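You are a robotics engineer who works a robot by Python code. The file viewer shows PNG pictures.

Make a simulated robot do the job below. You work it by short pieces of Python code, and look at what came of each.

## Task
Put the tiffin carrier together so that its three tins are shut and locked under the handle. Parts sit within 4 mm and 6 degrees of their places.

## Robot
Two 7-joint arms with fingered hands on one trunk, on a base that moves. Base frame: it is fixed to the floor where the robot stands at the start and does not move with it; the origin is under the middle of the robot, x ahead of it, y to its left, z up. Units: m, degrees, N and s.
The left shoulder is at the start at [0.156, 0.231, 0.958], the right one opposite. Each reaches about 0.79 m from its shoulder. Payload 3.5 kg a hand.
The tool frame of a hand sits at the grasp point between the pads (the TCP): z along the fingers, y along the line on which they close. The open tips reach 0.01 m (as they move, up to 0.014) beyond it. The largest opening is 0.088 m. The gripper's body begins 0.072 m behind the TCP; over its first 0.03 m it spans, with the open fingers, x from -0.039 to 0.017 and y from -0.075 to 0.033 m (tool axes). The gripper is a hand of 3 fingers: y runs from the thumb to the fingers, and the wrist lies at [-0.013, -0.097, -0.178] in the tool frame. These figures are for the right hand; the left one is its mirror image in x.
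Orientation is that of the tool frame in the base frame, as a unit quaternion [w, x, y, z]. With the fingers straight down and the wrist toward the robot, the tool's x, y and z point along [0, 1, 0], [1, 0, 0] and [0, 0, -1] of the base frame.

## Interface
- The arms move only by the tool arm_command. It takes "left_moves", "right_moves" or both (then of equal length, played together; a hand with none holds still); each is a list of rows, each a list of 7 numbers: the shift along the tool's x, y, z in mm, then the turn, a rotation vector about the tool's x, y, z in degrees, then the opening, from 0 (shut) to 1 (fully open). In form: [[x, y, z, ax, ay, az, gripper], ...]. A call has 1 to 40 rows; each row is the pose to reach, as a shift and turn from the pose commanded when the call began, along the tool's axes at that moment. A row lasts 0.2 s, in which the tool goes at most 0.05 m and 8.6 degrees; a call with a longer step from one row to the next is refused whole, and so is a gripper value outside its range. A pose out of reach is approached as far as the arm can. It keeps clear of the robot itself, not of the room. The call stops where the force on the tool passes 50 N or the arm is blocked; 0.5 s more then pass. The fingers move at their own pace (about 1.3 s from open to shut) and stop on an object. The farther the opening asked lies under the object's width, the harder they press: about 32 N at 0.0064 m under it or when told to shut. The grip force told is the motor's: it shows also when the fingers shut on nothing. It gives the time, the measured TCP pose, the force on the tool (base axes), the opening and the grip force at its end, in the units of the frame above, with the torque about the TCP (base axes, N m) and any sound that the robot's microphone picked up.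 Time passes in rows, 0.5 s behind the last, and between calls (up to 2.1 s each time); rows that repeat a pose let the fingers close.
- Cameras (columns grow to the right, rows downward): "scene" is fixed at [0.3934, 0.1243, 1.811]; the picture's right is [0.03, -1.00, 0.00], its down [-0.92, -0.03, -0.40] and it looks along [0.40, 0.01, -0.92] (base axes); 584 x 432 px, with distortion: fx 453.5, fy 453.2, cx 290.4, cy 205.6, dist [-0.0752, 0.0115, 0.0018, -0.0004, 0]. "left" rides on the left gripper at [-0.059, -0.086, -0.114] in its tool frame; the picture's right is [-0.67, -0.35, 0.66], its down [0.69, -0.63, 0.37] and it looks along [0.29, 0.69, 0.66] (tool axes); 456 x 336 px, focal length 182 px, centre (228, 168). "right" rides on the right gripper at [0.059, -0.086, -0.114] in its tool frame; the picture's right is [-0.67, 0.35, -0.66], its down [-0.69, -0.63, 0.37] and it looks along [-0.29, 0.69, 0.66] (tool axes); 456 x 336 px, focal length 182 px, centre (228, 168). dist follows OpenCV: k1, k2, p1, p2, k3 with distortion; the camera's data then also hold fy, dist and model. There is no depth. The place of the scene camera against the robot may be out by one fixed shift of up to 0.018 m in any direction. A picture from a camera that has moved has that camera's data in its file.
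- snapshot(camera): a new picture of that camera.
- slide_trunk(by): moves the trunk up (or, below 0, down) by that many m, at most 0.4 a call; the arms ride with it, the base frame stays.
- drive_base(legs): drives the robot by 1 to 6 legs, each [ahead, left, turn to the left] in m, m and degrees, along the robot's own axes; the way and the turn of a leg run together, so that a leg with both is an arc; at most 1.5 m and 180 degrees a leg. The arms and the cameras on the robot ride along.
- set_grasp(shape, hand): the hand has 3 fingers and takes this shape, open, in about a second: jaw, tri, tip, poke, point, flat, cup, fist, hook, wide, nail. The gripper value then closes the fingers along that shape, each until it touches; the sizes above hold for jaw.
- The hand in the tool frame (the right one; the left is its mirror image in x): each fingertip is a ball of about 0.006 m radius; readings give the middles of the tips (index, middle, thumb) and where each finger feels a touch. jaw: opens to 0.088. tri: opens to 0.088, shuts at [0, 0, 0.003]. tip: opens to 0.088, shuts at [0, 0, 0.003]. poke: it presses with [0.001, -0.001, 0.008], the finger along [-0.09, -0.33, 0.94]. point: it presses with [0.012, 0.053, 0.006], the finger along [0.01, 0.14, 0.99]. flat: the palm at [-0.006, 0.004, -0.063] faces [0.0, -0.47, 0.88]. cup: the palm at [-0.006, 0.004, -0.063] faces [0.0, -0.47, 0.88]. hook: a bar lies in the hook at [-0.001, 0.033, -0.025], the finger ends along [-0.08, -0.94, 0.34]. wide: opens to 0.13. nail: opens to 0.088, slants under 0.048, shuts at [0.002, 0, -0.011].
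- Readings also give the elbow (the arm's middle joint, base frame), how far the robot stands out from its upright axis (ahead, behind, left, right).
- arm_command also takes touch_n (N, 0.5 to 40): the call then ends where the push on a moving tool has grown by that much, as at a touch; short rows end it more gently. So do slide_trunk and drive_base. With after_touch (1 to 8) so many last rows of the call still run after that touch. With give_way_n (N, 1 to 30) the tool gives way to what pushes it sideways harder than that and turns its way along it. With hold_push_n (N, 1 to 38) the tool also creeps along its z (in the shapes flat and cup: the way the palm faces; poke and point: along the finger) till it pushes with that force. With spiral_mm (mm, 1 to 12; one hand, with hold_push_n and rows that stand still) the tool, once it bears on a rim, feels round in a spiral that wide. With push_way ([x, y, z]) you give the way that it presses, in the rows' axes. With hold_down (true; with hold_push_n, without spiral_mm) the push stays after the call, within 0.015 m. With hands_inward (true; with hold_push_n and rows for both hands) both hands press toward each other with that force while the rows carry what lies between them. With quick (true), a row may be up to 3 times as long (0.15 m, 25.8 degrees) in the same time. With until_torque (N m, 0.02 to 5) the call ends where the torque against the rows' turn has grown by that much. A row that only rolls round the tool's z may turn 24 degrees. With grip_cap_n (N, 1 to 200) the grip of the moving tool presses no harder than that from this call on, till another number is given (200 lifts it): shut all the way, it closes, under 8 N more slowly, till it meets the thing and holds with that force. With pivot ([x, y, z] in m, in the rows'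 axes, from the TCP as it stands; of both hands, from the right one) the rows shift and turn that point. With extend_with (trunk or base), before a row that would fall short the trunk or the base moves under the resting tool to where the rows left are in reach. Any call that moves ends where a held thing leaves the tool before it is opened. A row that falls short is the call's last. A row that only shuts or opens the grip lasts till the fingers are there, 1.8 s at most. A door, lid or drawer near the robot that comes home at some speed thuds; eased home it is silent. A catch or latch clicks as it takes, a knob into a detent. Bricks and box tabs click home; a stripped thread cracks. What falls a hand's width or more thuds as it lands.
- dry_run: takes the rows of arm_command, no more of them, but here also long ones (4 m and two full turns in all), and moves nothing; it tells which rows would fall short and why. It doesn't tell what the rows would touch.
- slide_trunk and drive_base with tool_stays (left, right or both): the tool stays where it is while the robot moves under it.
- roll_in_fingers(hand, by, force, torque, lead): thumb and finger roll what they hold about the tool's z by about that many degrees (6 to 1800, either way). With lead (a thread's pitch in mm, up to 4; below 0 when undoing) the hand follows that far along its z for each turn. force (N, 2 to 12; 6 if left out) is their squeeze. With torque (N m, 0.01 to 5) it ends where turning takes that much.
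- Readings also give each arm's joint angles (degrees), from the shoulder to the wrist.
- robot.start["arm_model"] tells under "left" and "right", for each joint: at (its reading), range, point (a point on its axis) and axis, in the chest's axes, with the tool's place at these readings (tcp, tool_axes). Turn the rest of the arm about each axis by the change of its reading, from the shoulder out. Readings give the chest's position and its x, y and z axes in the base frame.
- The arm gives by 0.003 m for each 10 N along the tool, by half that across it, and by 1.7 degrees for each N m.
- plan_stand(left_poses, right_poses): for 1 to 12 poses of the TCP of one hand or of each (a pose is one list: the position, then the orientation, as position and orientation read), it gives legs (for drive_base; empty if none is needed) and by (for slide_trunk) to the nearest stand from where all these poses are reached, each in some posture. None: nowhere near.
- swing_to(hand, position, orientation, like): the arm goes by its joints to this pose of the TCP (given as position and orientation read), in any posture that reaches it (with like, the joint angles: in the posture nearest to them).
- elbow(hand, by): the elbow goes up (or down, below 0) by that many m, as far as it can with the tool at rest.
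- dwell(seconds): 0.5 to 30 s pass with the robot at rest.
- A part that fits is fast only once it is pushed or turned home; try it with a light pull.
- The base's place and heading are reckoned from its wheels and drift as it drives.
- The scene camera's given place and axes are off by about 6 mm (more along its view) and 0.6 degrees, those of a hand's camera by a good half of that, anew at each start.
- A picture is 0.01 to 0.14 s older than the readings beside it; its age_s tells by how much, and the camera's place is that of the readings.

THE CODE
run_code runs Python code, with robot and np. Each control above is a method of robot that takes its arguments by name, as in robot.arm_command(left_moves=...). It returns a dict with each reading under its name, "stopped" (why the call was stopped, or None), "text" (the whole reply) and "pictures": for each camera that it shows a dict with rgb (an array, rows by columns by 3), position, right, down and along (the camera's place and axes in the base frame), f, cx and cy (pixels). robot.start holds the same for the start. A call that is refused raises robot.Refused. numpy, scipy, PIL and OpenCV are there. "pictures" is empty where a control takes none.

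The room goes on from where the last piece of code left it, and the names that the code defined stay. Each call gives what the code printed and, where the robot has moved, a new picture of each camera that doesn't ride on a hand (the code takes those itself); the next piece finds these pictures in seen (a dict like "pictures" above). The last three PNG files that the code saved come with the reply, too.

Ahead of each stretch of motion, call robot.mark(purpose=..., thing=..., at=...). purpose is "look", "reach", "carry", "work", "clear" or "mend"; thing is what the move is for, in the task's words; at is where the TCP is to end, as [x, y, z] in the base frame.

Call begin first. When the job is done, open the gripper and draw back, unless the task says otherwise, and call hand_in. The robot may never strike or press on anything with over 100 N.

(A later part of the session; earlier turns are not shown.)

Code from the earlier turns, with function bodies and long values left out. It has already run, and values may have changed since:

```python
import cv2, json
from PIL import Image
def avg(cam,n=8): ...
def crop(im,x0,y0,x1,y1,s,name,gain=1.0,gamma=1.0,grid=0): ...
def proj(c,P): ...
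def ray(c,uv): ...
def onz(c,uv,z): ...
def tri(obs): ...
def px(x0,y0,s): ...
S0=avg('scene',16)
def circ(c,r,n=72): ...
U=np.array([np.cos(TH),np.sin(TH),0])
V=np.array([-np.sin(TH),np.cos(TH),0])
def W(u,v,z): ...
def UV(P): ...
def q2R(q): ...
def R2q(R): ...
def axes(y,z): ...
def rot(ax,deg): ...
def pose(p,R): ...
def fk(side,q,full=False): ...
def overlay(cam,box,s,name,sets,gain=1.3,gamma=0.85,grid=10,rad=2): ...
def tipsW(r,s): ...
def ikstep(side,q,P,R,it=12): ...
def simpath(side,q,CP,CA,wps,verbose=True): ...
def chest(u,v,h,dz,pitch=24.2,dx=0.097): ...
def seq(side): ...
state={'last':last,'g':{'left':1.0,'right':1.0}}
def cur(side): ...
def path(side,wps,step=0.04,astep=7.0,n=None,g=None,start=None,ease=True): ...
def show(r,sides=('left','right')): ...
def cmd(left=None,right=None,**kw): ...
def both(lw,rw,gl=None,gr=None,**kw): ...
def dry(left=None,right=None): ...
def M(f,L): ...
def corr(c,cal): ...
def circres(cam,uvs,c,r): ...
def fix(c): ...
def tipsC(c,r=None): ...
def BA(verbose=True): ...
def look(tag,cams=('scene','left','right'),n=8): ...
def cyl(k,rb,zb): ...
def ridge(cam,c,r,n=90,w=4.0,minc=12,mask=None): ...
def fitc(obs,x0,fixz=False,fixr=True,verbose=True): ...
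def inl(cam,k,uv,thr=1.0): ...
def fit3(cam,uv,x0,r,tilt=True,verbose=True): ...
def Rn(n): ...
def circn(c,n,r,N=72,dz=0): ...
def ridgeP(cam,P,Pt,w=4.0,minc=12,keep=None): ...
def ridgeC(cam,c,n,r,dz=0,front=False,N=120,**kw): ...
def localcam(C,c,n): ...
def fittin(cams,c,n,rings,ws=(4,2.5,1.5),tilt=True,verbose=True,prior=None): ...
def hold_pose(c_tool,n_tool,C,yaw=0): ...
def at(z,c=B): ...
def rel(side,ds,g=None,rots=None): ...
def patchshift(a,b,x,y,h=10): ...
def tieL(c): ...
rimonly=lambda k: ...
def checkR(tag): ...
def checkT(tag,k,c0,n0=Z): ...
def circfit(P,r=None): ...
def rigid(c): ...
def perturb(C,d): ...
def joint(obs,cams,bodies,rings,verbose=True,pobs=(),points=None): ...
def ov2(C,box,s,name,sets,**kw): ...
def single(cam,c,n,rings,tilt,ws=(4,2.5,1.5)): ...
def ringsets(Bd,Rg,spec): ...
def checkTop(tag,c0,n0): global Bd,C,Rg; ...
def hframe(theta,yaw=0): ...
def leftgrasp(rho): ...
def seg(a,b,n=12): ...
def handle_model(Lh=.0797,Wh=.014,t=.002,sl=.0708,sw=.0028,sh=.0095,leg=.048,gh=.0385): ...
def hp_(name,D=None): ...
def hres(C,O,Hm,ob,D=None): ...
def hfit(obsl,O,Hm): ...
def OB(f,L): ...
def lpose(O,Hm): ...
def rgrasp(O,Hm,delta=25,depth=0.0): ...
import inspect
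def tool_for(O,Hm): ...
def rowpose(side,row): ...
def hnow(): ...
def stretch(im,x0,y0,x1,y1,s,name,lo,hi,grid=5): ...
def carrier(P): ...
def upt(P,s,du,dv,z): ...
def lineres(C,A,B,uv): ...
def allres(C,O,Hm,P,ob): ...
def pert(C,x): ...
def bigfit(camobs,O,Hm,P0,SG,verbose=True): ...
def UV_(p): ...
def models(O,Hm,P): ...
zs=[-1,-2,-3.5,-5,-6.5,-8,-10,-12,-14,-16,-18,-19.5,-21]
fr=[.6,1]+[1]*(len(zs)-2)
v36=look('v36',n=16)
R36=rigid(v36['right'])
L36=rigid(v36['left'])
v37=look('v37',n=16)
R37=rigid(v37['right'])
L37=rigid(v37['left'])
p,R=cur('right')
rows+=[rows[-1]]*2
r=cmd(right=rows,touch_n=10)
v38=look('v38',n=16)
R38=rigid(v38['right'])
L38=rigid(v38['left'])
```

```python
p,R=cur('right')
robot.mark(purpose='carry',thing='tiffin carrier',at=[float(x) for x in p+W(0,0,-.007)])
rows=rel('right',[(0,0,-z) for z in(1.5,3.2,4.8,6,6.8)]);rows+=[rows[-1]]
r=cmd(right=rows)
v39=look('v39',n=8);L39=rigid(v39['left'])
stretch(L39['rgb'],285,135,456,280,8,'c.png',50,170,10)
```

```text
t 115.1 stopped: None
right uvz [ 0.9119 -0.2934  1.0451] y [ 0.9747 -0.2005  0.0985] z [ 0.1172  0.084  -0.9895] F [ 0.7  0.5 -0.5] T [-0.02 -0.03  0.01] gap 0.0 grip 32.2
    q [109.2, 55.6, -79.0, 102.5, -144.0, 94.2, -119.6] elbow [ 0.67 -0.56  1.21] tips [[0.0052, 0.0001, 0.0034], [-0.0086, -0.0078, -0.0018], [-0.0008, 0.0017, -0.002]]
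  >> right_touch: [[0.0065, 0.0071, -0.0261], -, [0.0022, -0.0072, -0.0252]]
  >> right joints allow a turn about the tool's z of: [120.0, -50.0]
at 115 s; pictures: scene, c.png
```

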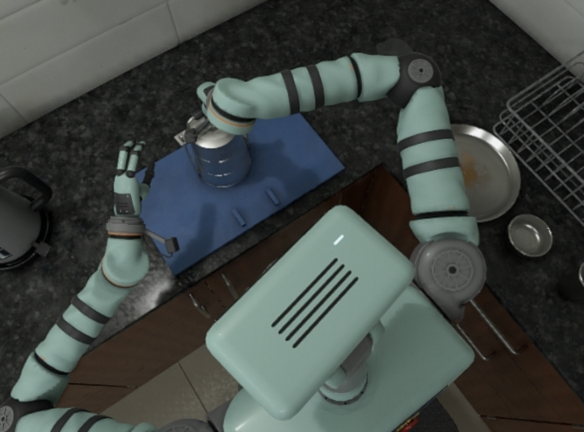

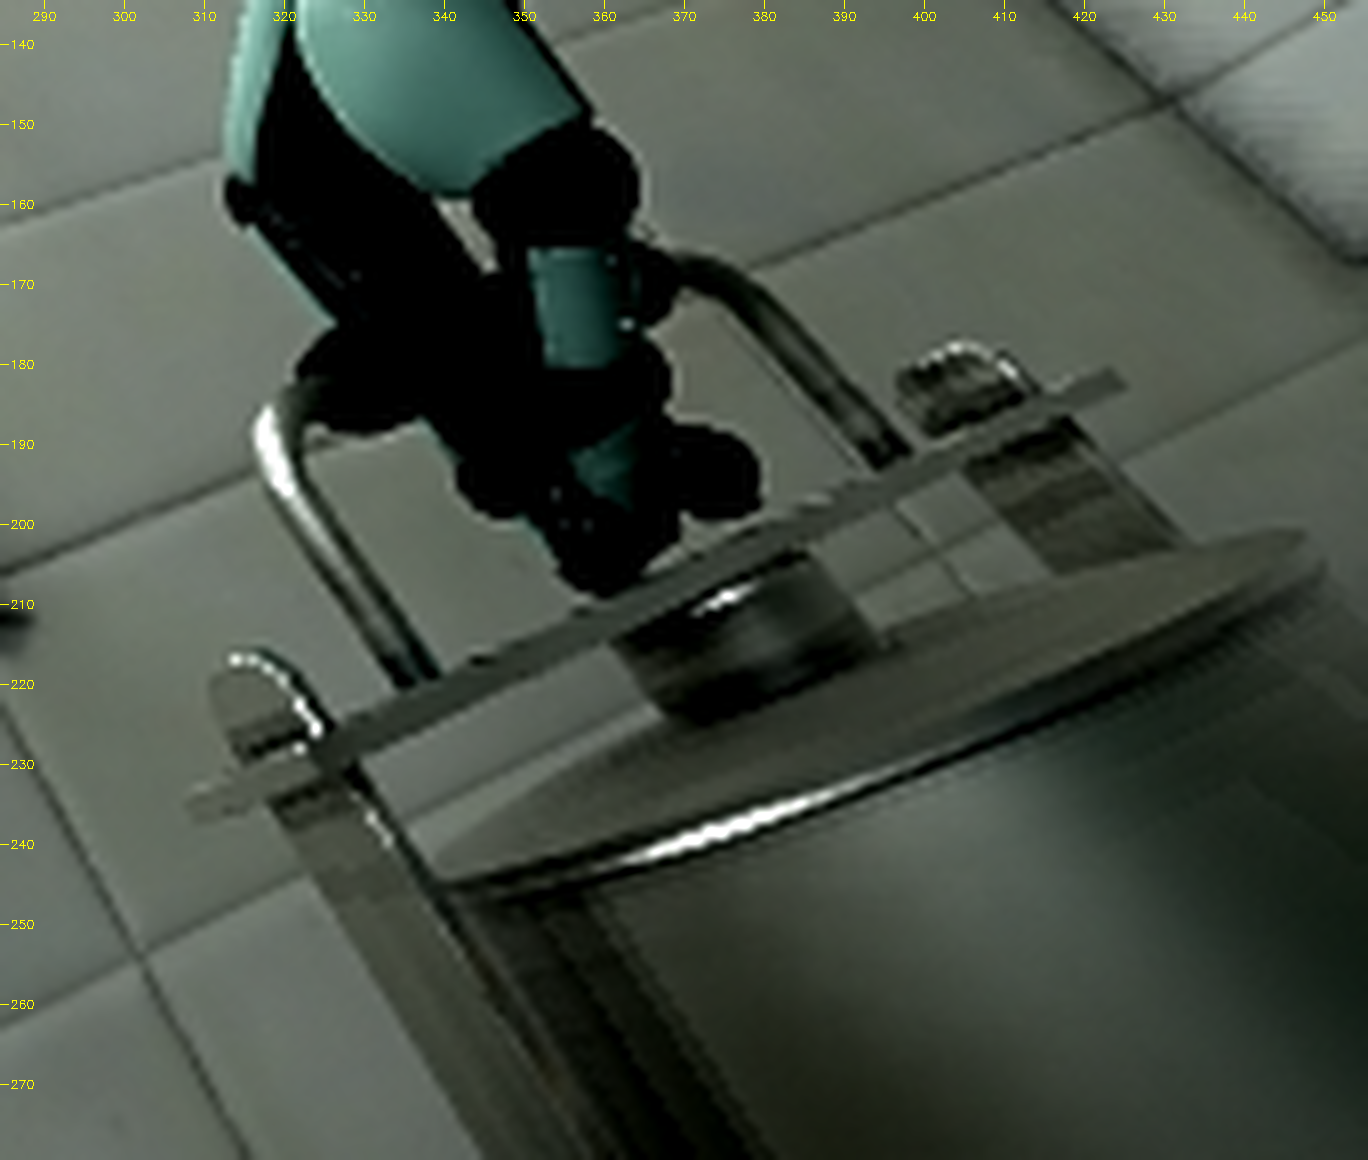

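```python
p,R=cur('right');pL,RL=cur('left')
Pend=W(0.78,-0.41,1.13);Rend=rot(U,25)@rot(V,-10)@R
rw=[(p+W(0,0,.03),R),(p+W(-.008,-.006,.068),R),(W(0.85,-0.345,1.135),rot(U,10)@rot(V,-4)@R),(Pend,Rend)]
lw=[(pL+W(-.035,.03,0),RL),(W(0.775,-0.085,1.075),RL)]
r_=state['last'];CP=np.array(r_['chest position']);CA=np.array(r_['chest axes']).T
simpath('right',np.array(r_['right_joint angles']),CP,CA,[(str(i),P,R_) for i,(P,R_) in enumerate(rw)])
robot.mark(purpose='clear',thing='handle',at=[float(x) for x in Pend])
r=cmd(right=rel('right',[(0,0,0),(0,0,1.5),(0,0,3)],g=[.3,.6,.6]))
assert r['right_finger_gap']>0.04 and abs(r['right_contact_force'][2])<4
l_,r2=both(lw,rw,step=.03,astep=6)
dry(l_,r2)
r=cmd(left=l_,right=r2)
v40=look('v40',n=12);R40=rigid(v40['right']);L40=rigid(v40['left']);S40=v40['scene']
crop(S40['rgb'],140,60,300,230,7,'a.png',1.3,0.85,10)
crop(R40['rgb'],0,0,456,336,3,'b.png',1.3,0.85,20)
crop(L40['rgb'],228,120,456,336,6,'c.png',1.3,1.0,20)
```

```text
0        err 0mm 0.0deg q [ 114   55  -81   99 -139   93 -122] elbow [ 0.66 -0.56  1.23]
  1        err 0mm 0.0deg q [ 119   57  -82   98 -134   94 -125] elbow [ 0.65 -0.56  1.26]
  2        err 0mm 0.0deg q [ 117   75  -77  117 -131   88 -115] elbow [ 0.59 -0.64  1.25]
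  3        err 0mm 0.0deg q [ 107  103  -69  138 -123   67  -99] elbow [ 0.47 -0.71  1.23]
t 117.4 stopped: None
right uvz [ 0.9114 -0.2941  1.0467] y [ 0.975  -0.2004  0.0957] z [ 0.1147  0.0851 -0.9898] F [ 0.3 -1.1  0.3] T [ 0.01 -0.03 -0.01] gap 0.0569 grip 0.0
    q [109.4, 55.5, -78.9, 102.4, -143.8, 94.3, -119.7] elbow [ 0.67 -0.56  1.21] tips [[0.0046, 0.0319, 0.0029], [-0.0101, 0.0315, 0.0029], [0.0003, -0.0388, 0.0013]]
  >> right joints allow a turn about the tool's z of: [120.0, -50.0]
every row is in reach
left fingertips at the last pose, as now bent (base frame): [[0.686, 0.388, 1.1], [0.686, 0.403, 1.098], [0.67, 0.386, 1.05]]
right fingertips at the last pose, as now bent (base frame): [[0.898, 0.146, 1.137], [0.904, 0.134, 1.129], [0.834, 0.119, 1.124]]
t 119.9 stopped: None
left uvz [ 0.7747 -0.0876  1.0757] y [ 0.3032 -0.0489  0.9517] z [ 0.6853 -0.6827 -0.2534] F [0.1 1.3 0. ] T [ 0.01 -0.02  0.03] gap 0.0404 grip 0.0
    q [41.1, 76.0, -44.7, 141.5, -44.5, -46.1, 144.4] elbow [0.51 0.31 1.04] tips [[-0.005, 0.0259, 0.0046], [0.01, 0.0269, 0.0032], [-0.0008, -0.0255, 0.0017]]
right uvz [ 0.7792 -0.4106  1.1294] y [ 0.9437 -0.2892  0.1604] z [ 0.2877  0.4788 -0.8295] F [-0.6 -0.4 -0.7] T [ 0.02  0.02 -0.04] gap 0.0517 grip 0.0
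    q [96.3, 103.2, -56.8, 137.8, -122.5, 69.1, -100.7] elbow [ 0.47 -0.71  1.22] tips [[0.0046, 0.0319, 0.0029], [-0.0087, 0.0316, 0.0037], [-0.0001, -0.0328, 0.0016]]
  >> left joints allow a turn about the tool's z of: [140.0, -10.0]
  >> right joints allow a turn about the tool's z of: [330.0, -40.0]
at 120 s; pictures: scene, a.png, b.png, c.png
```

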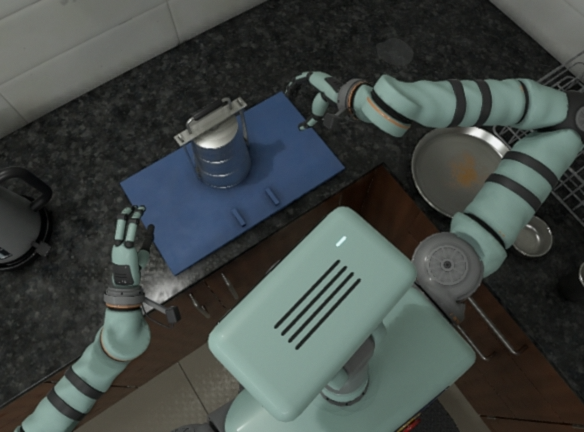

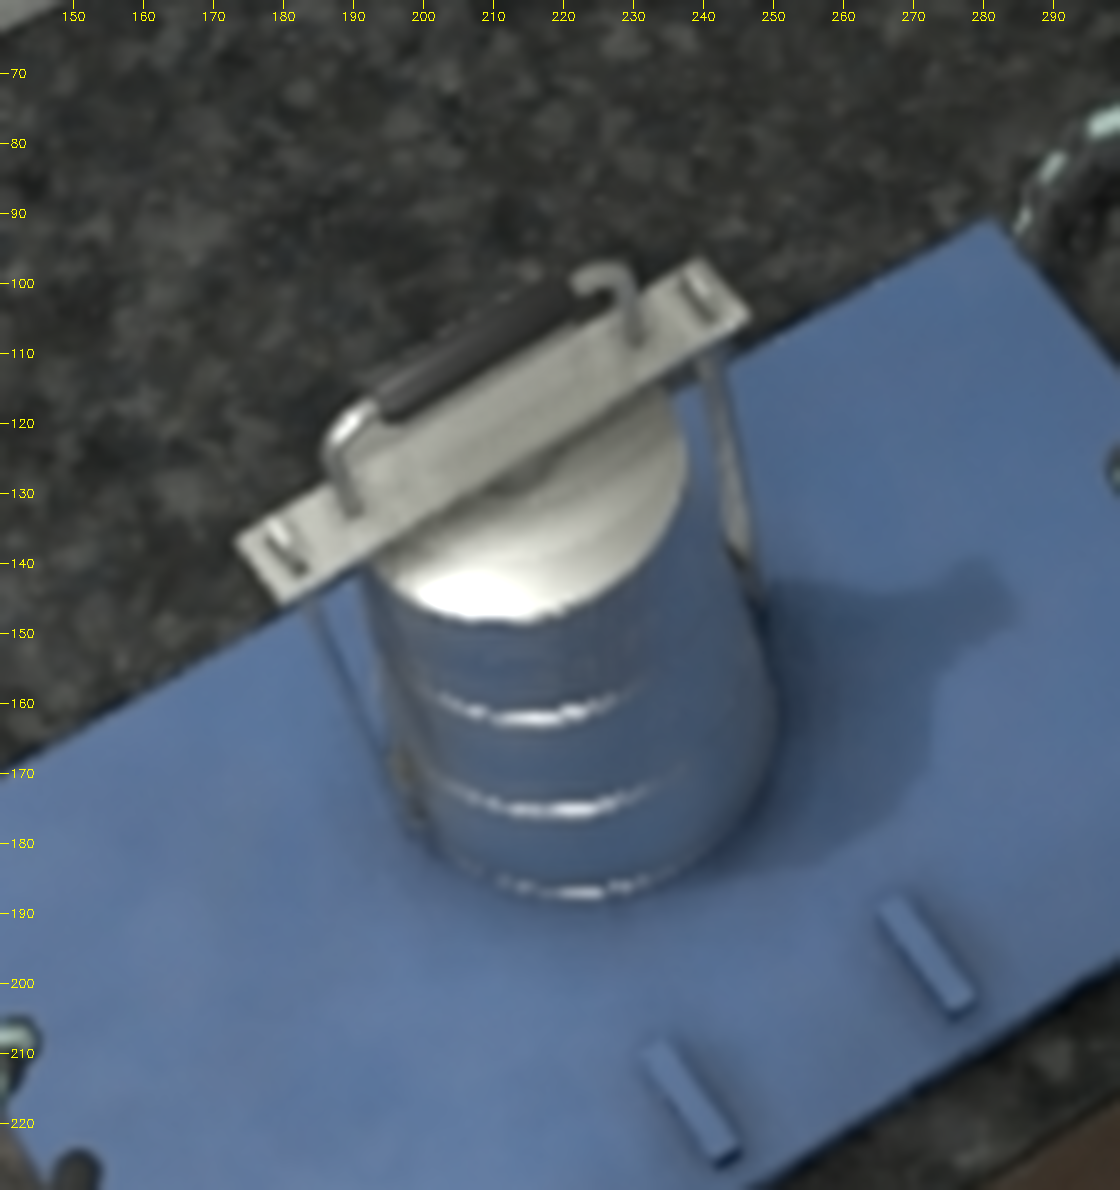

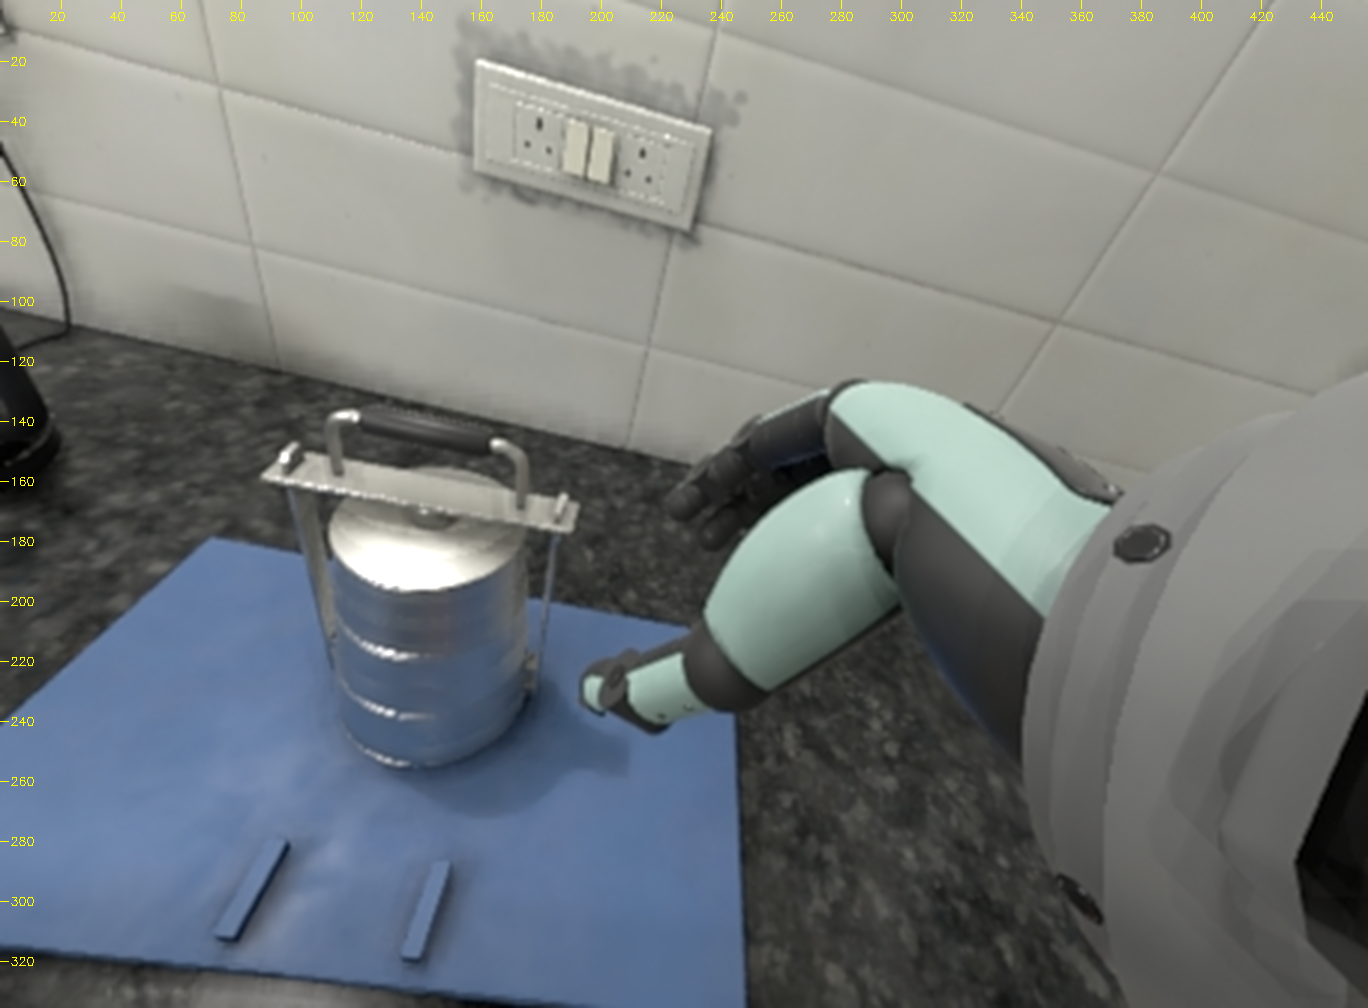

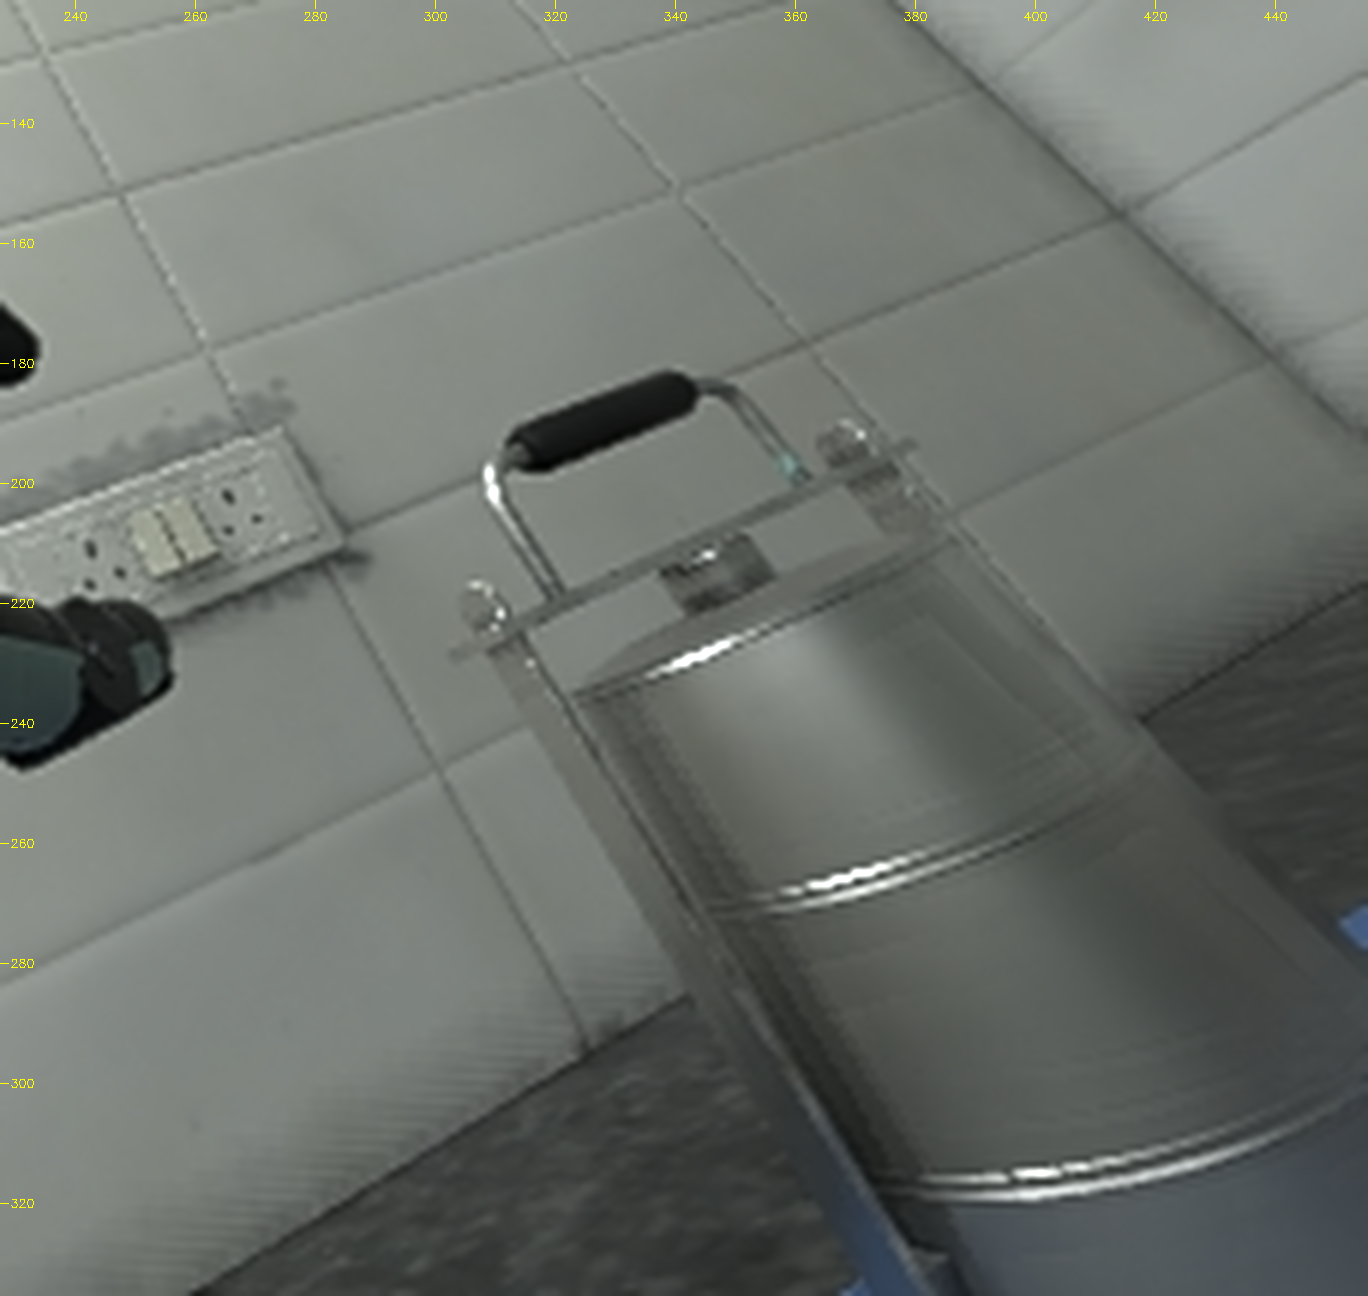

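```python
a=np.clip(S0['rgb'].astype(float)*1.3,0,255).astype(np.uint8);b=np.clip(S40['rgb'].astype(float)*1.3,0,255).astype(np.uint8)
Image.fromarray(cv2.resize(np.vstack([a,b]),None,fx=1.6,fy=1.6,interpolation=cv2.INTER_CUBIC)).save('a.png')
crop(R40['rgb'],75,125,205,265,9,'b.png',1.2,0.9,10)
```

```text
at 120 s; pictures: a.png, b.png
```

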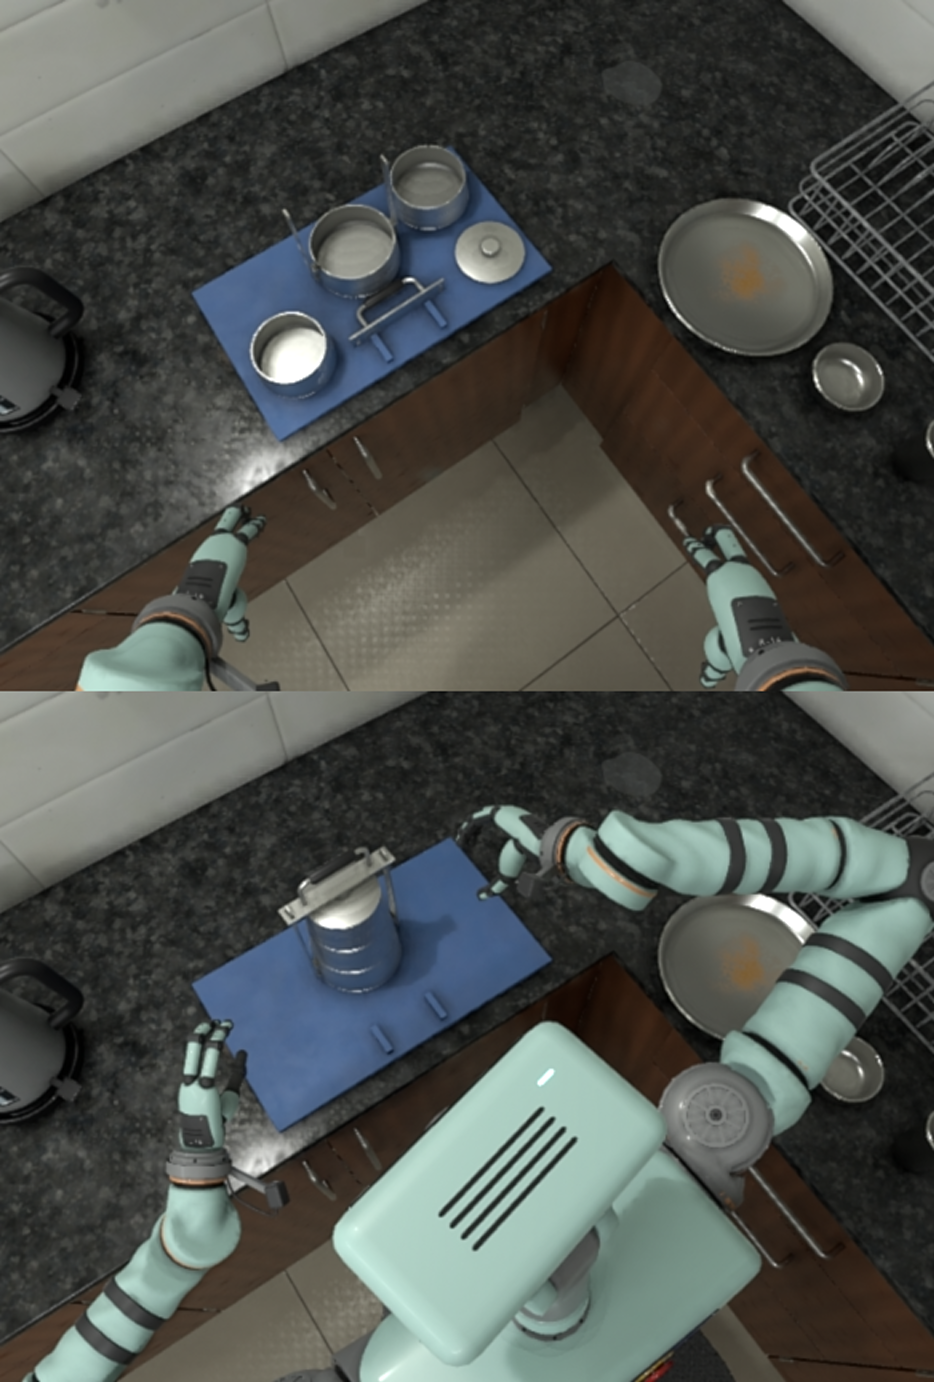

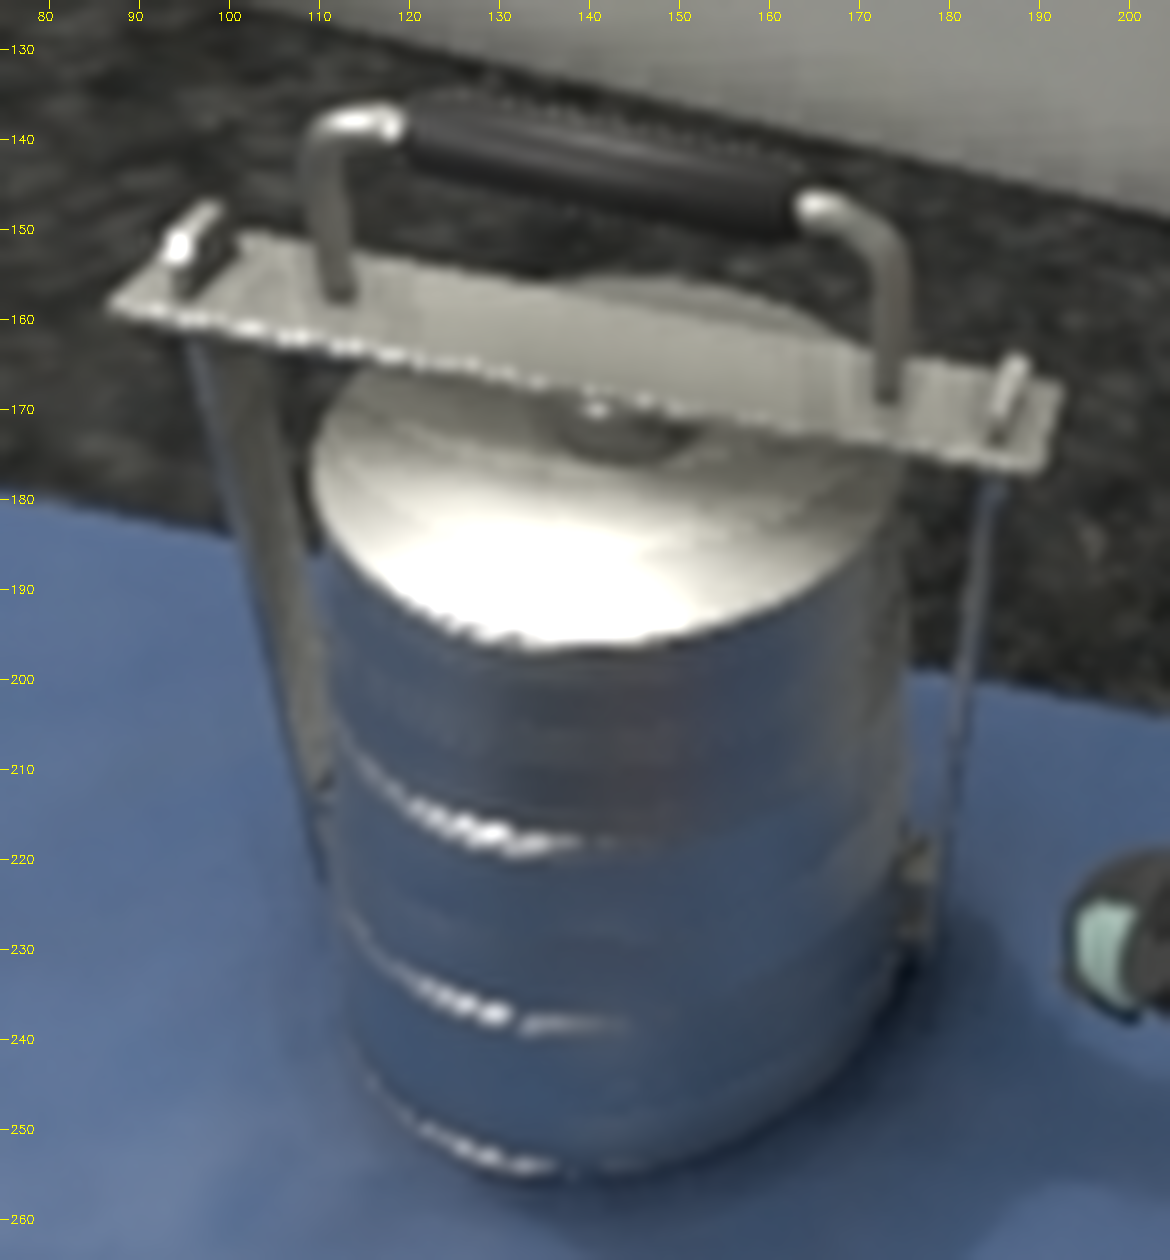

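Request:
hand_in()

```text
Handed in.
```

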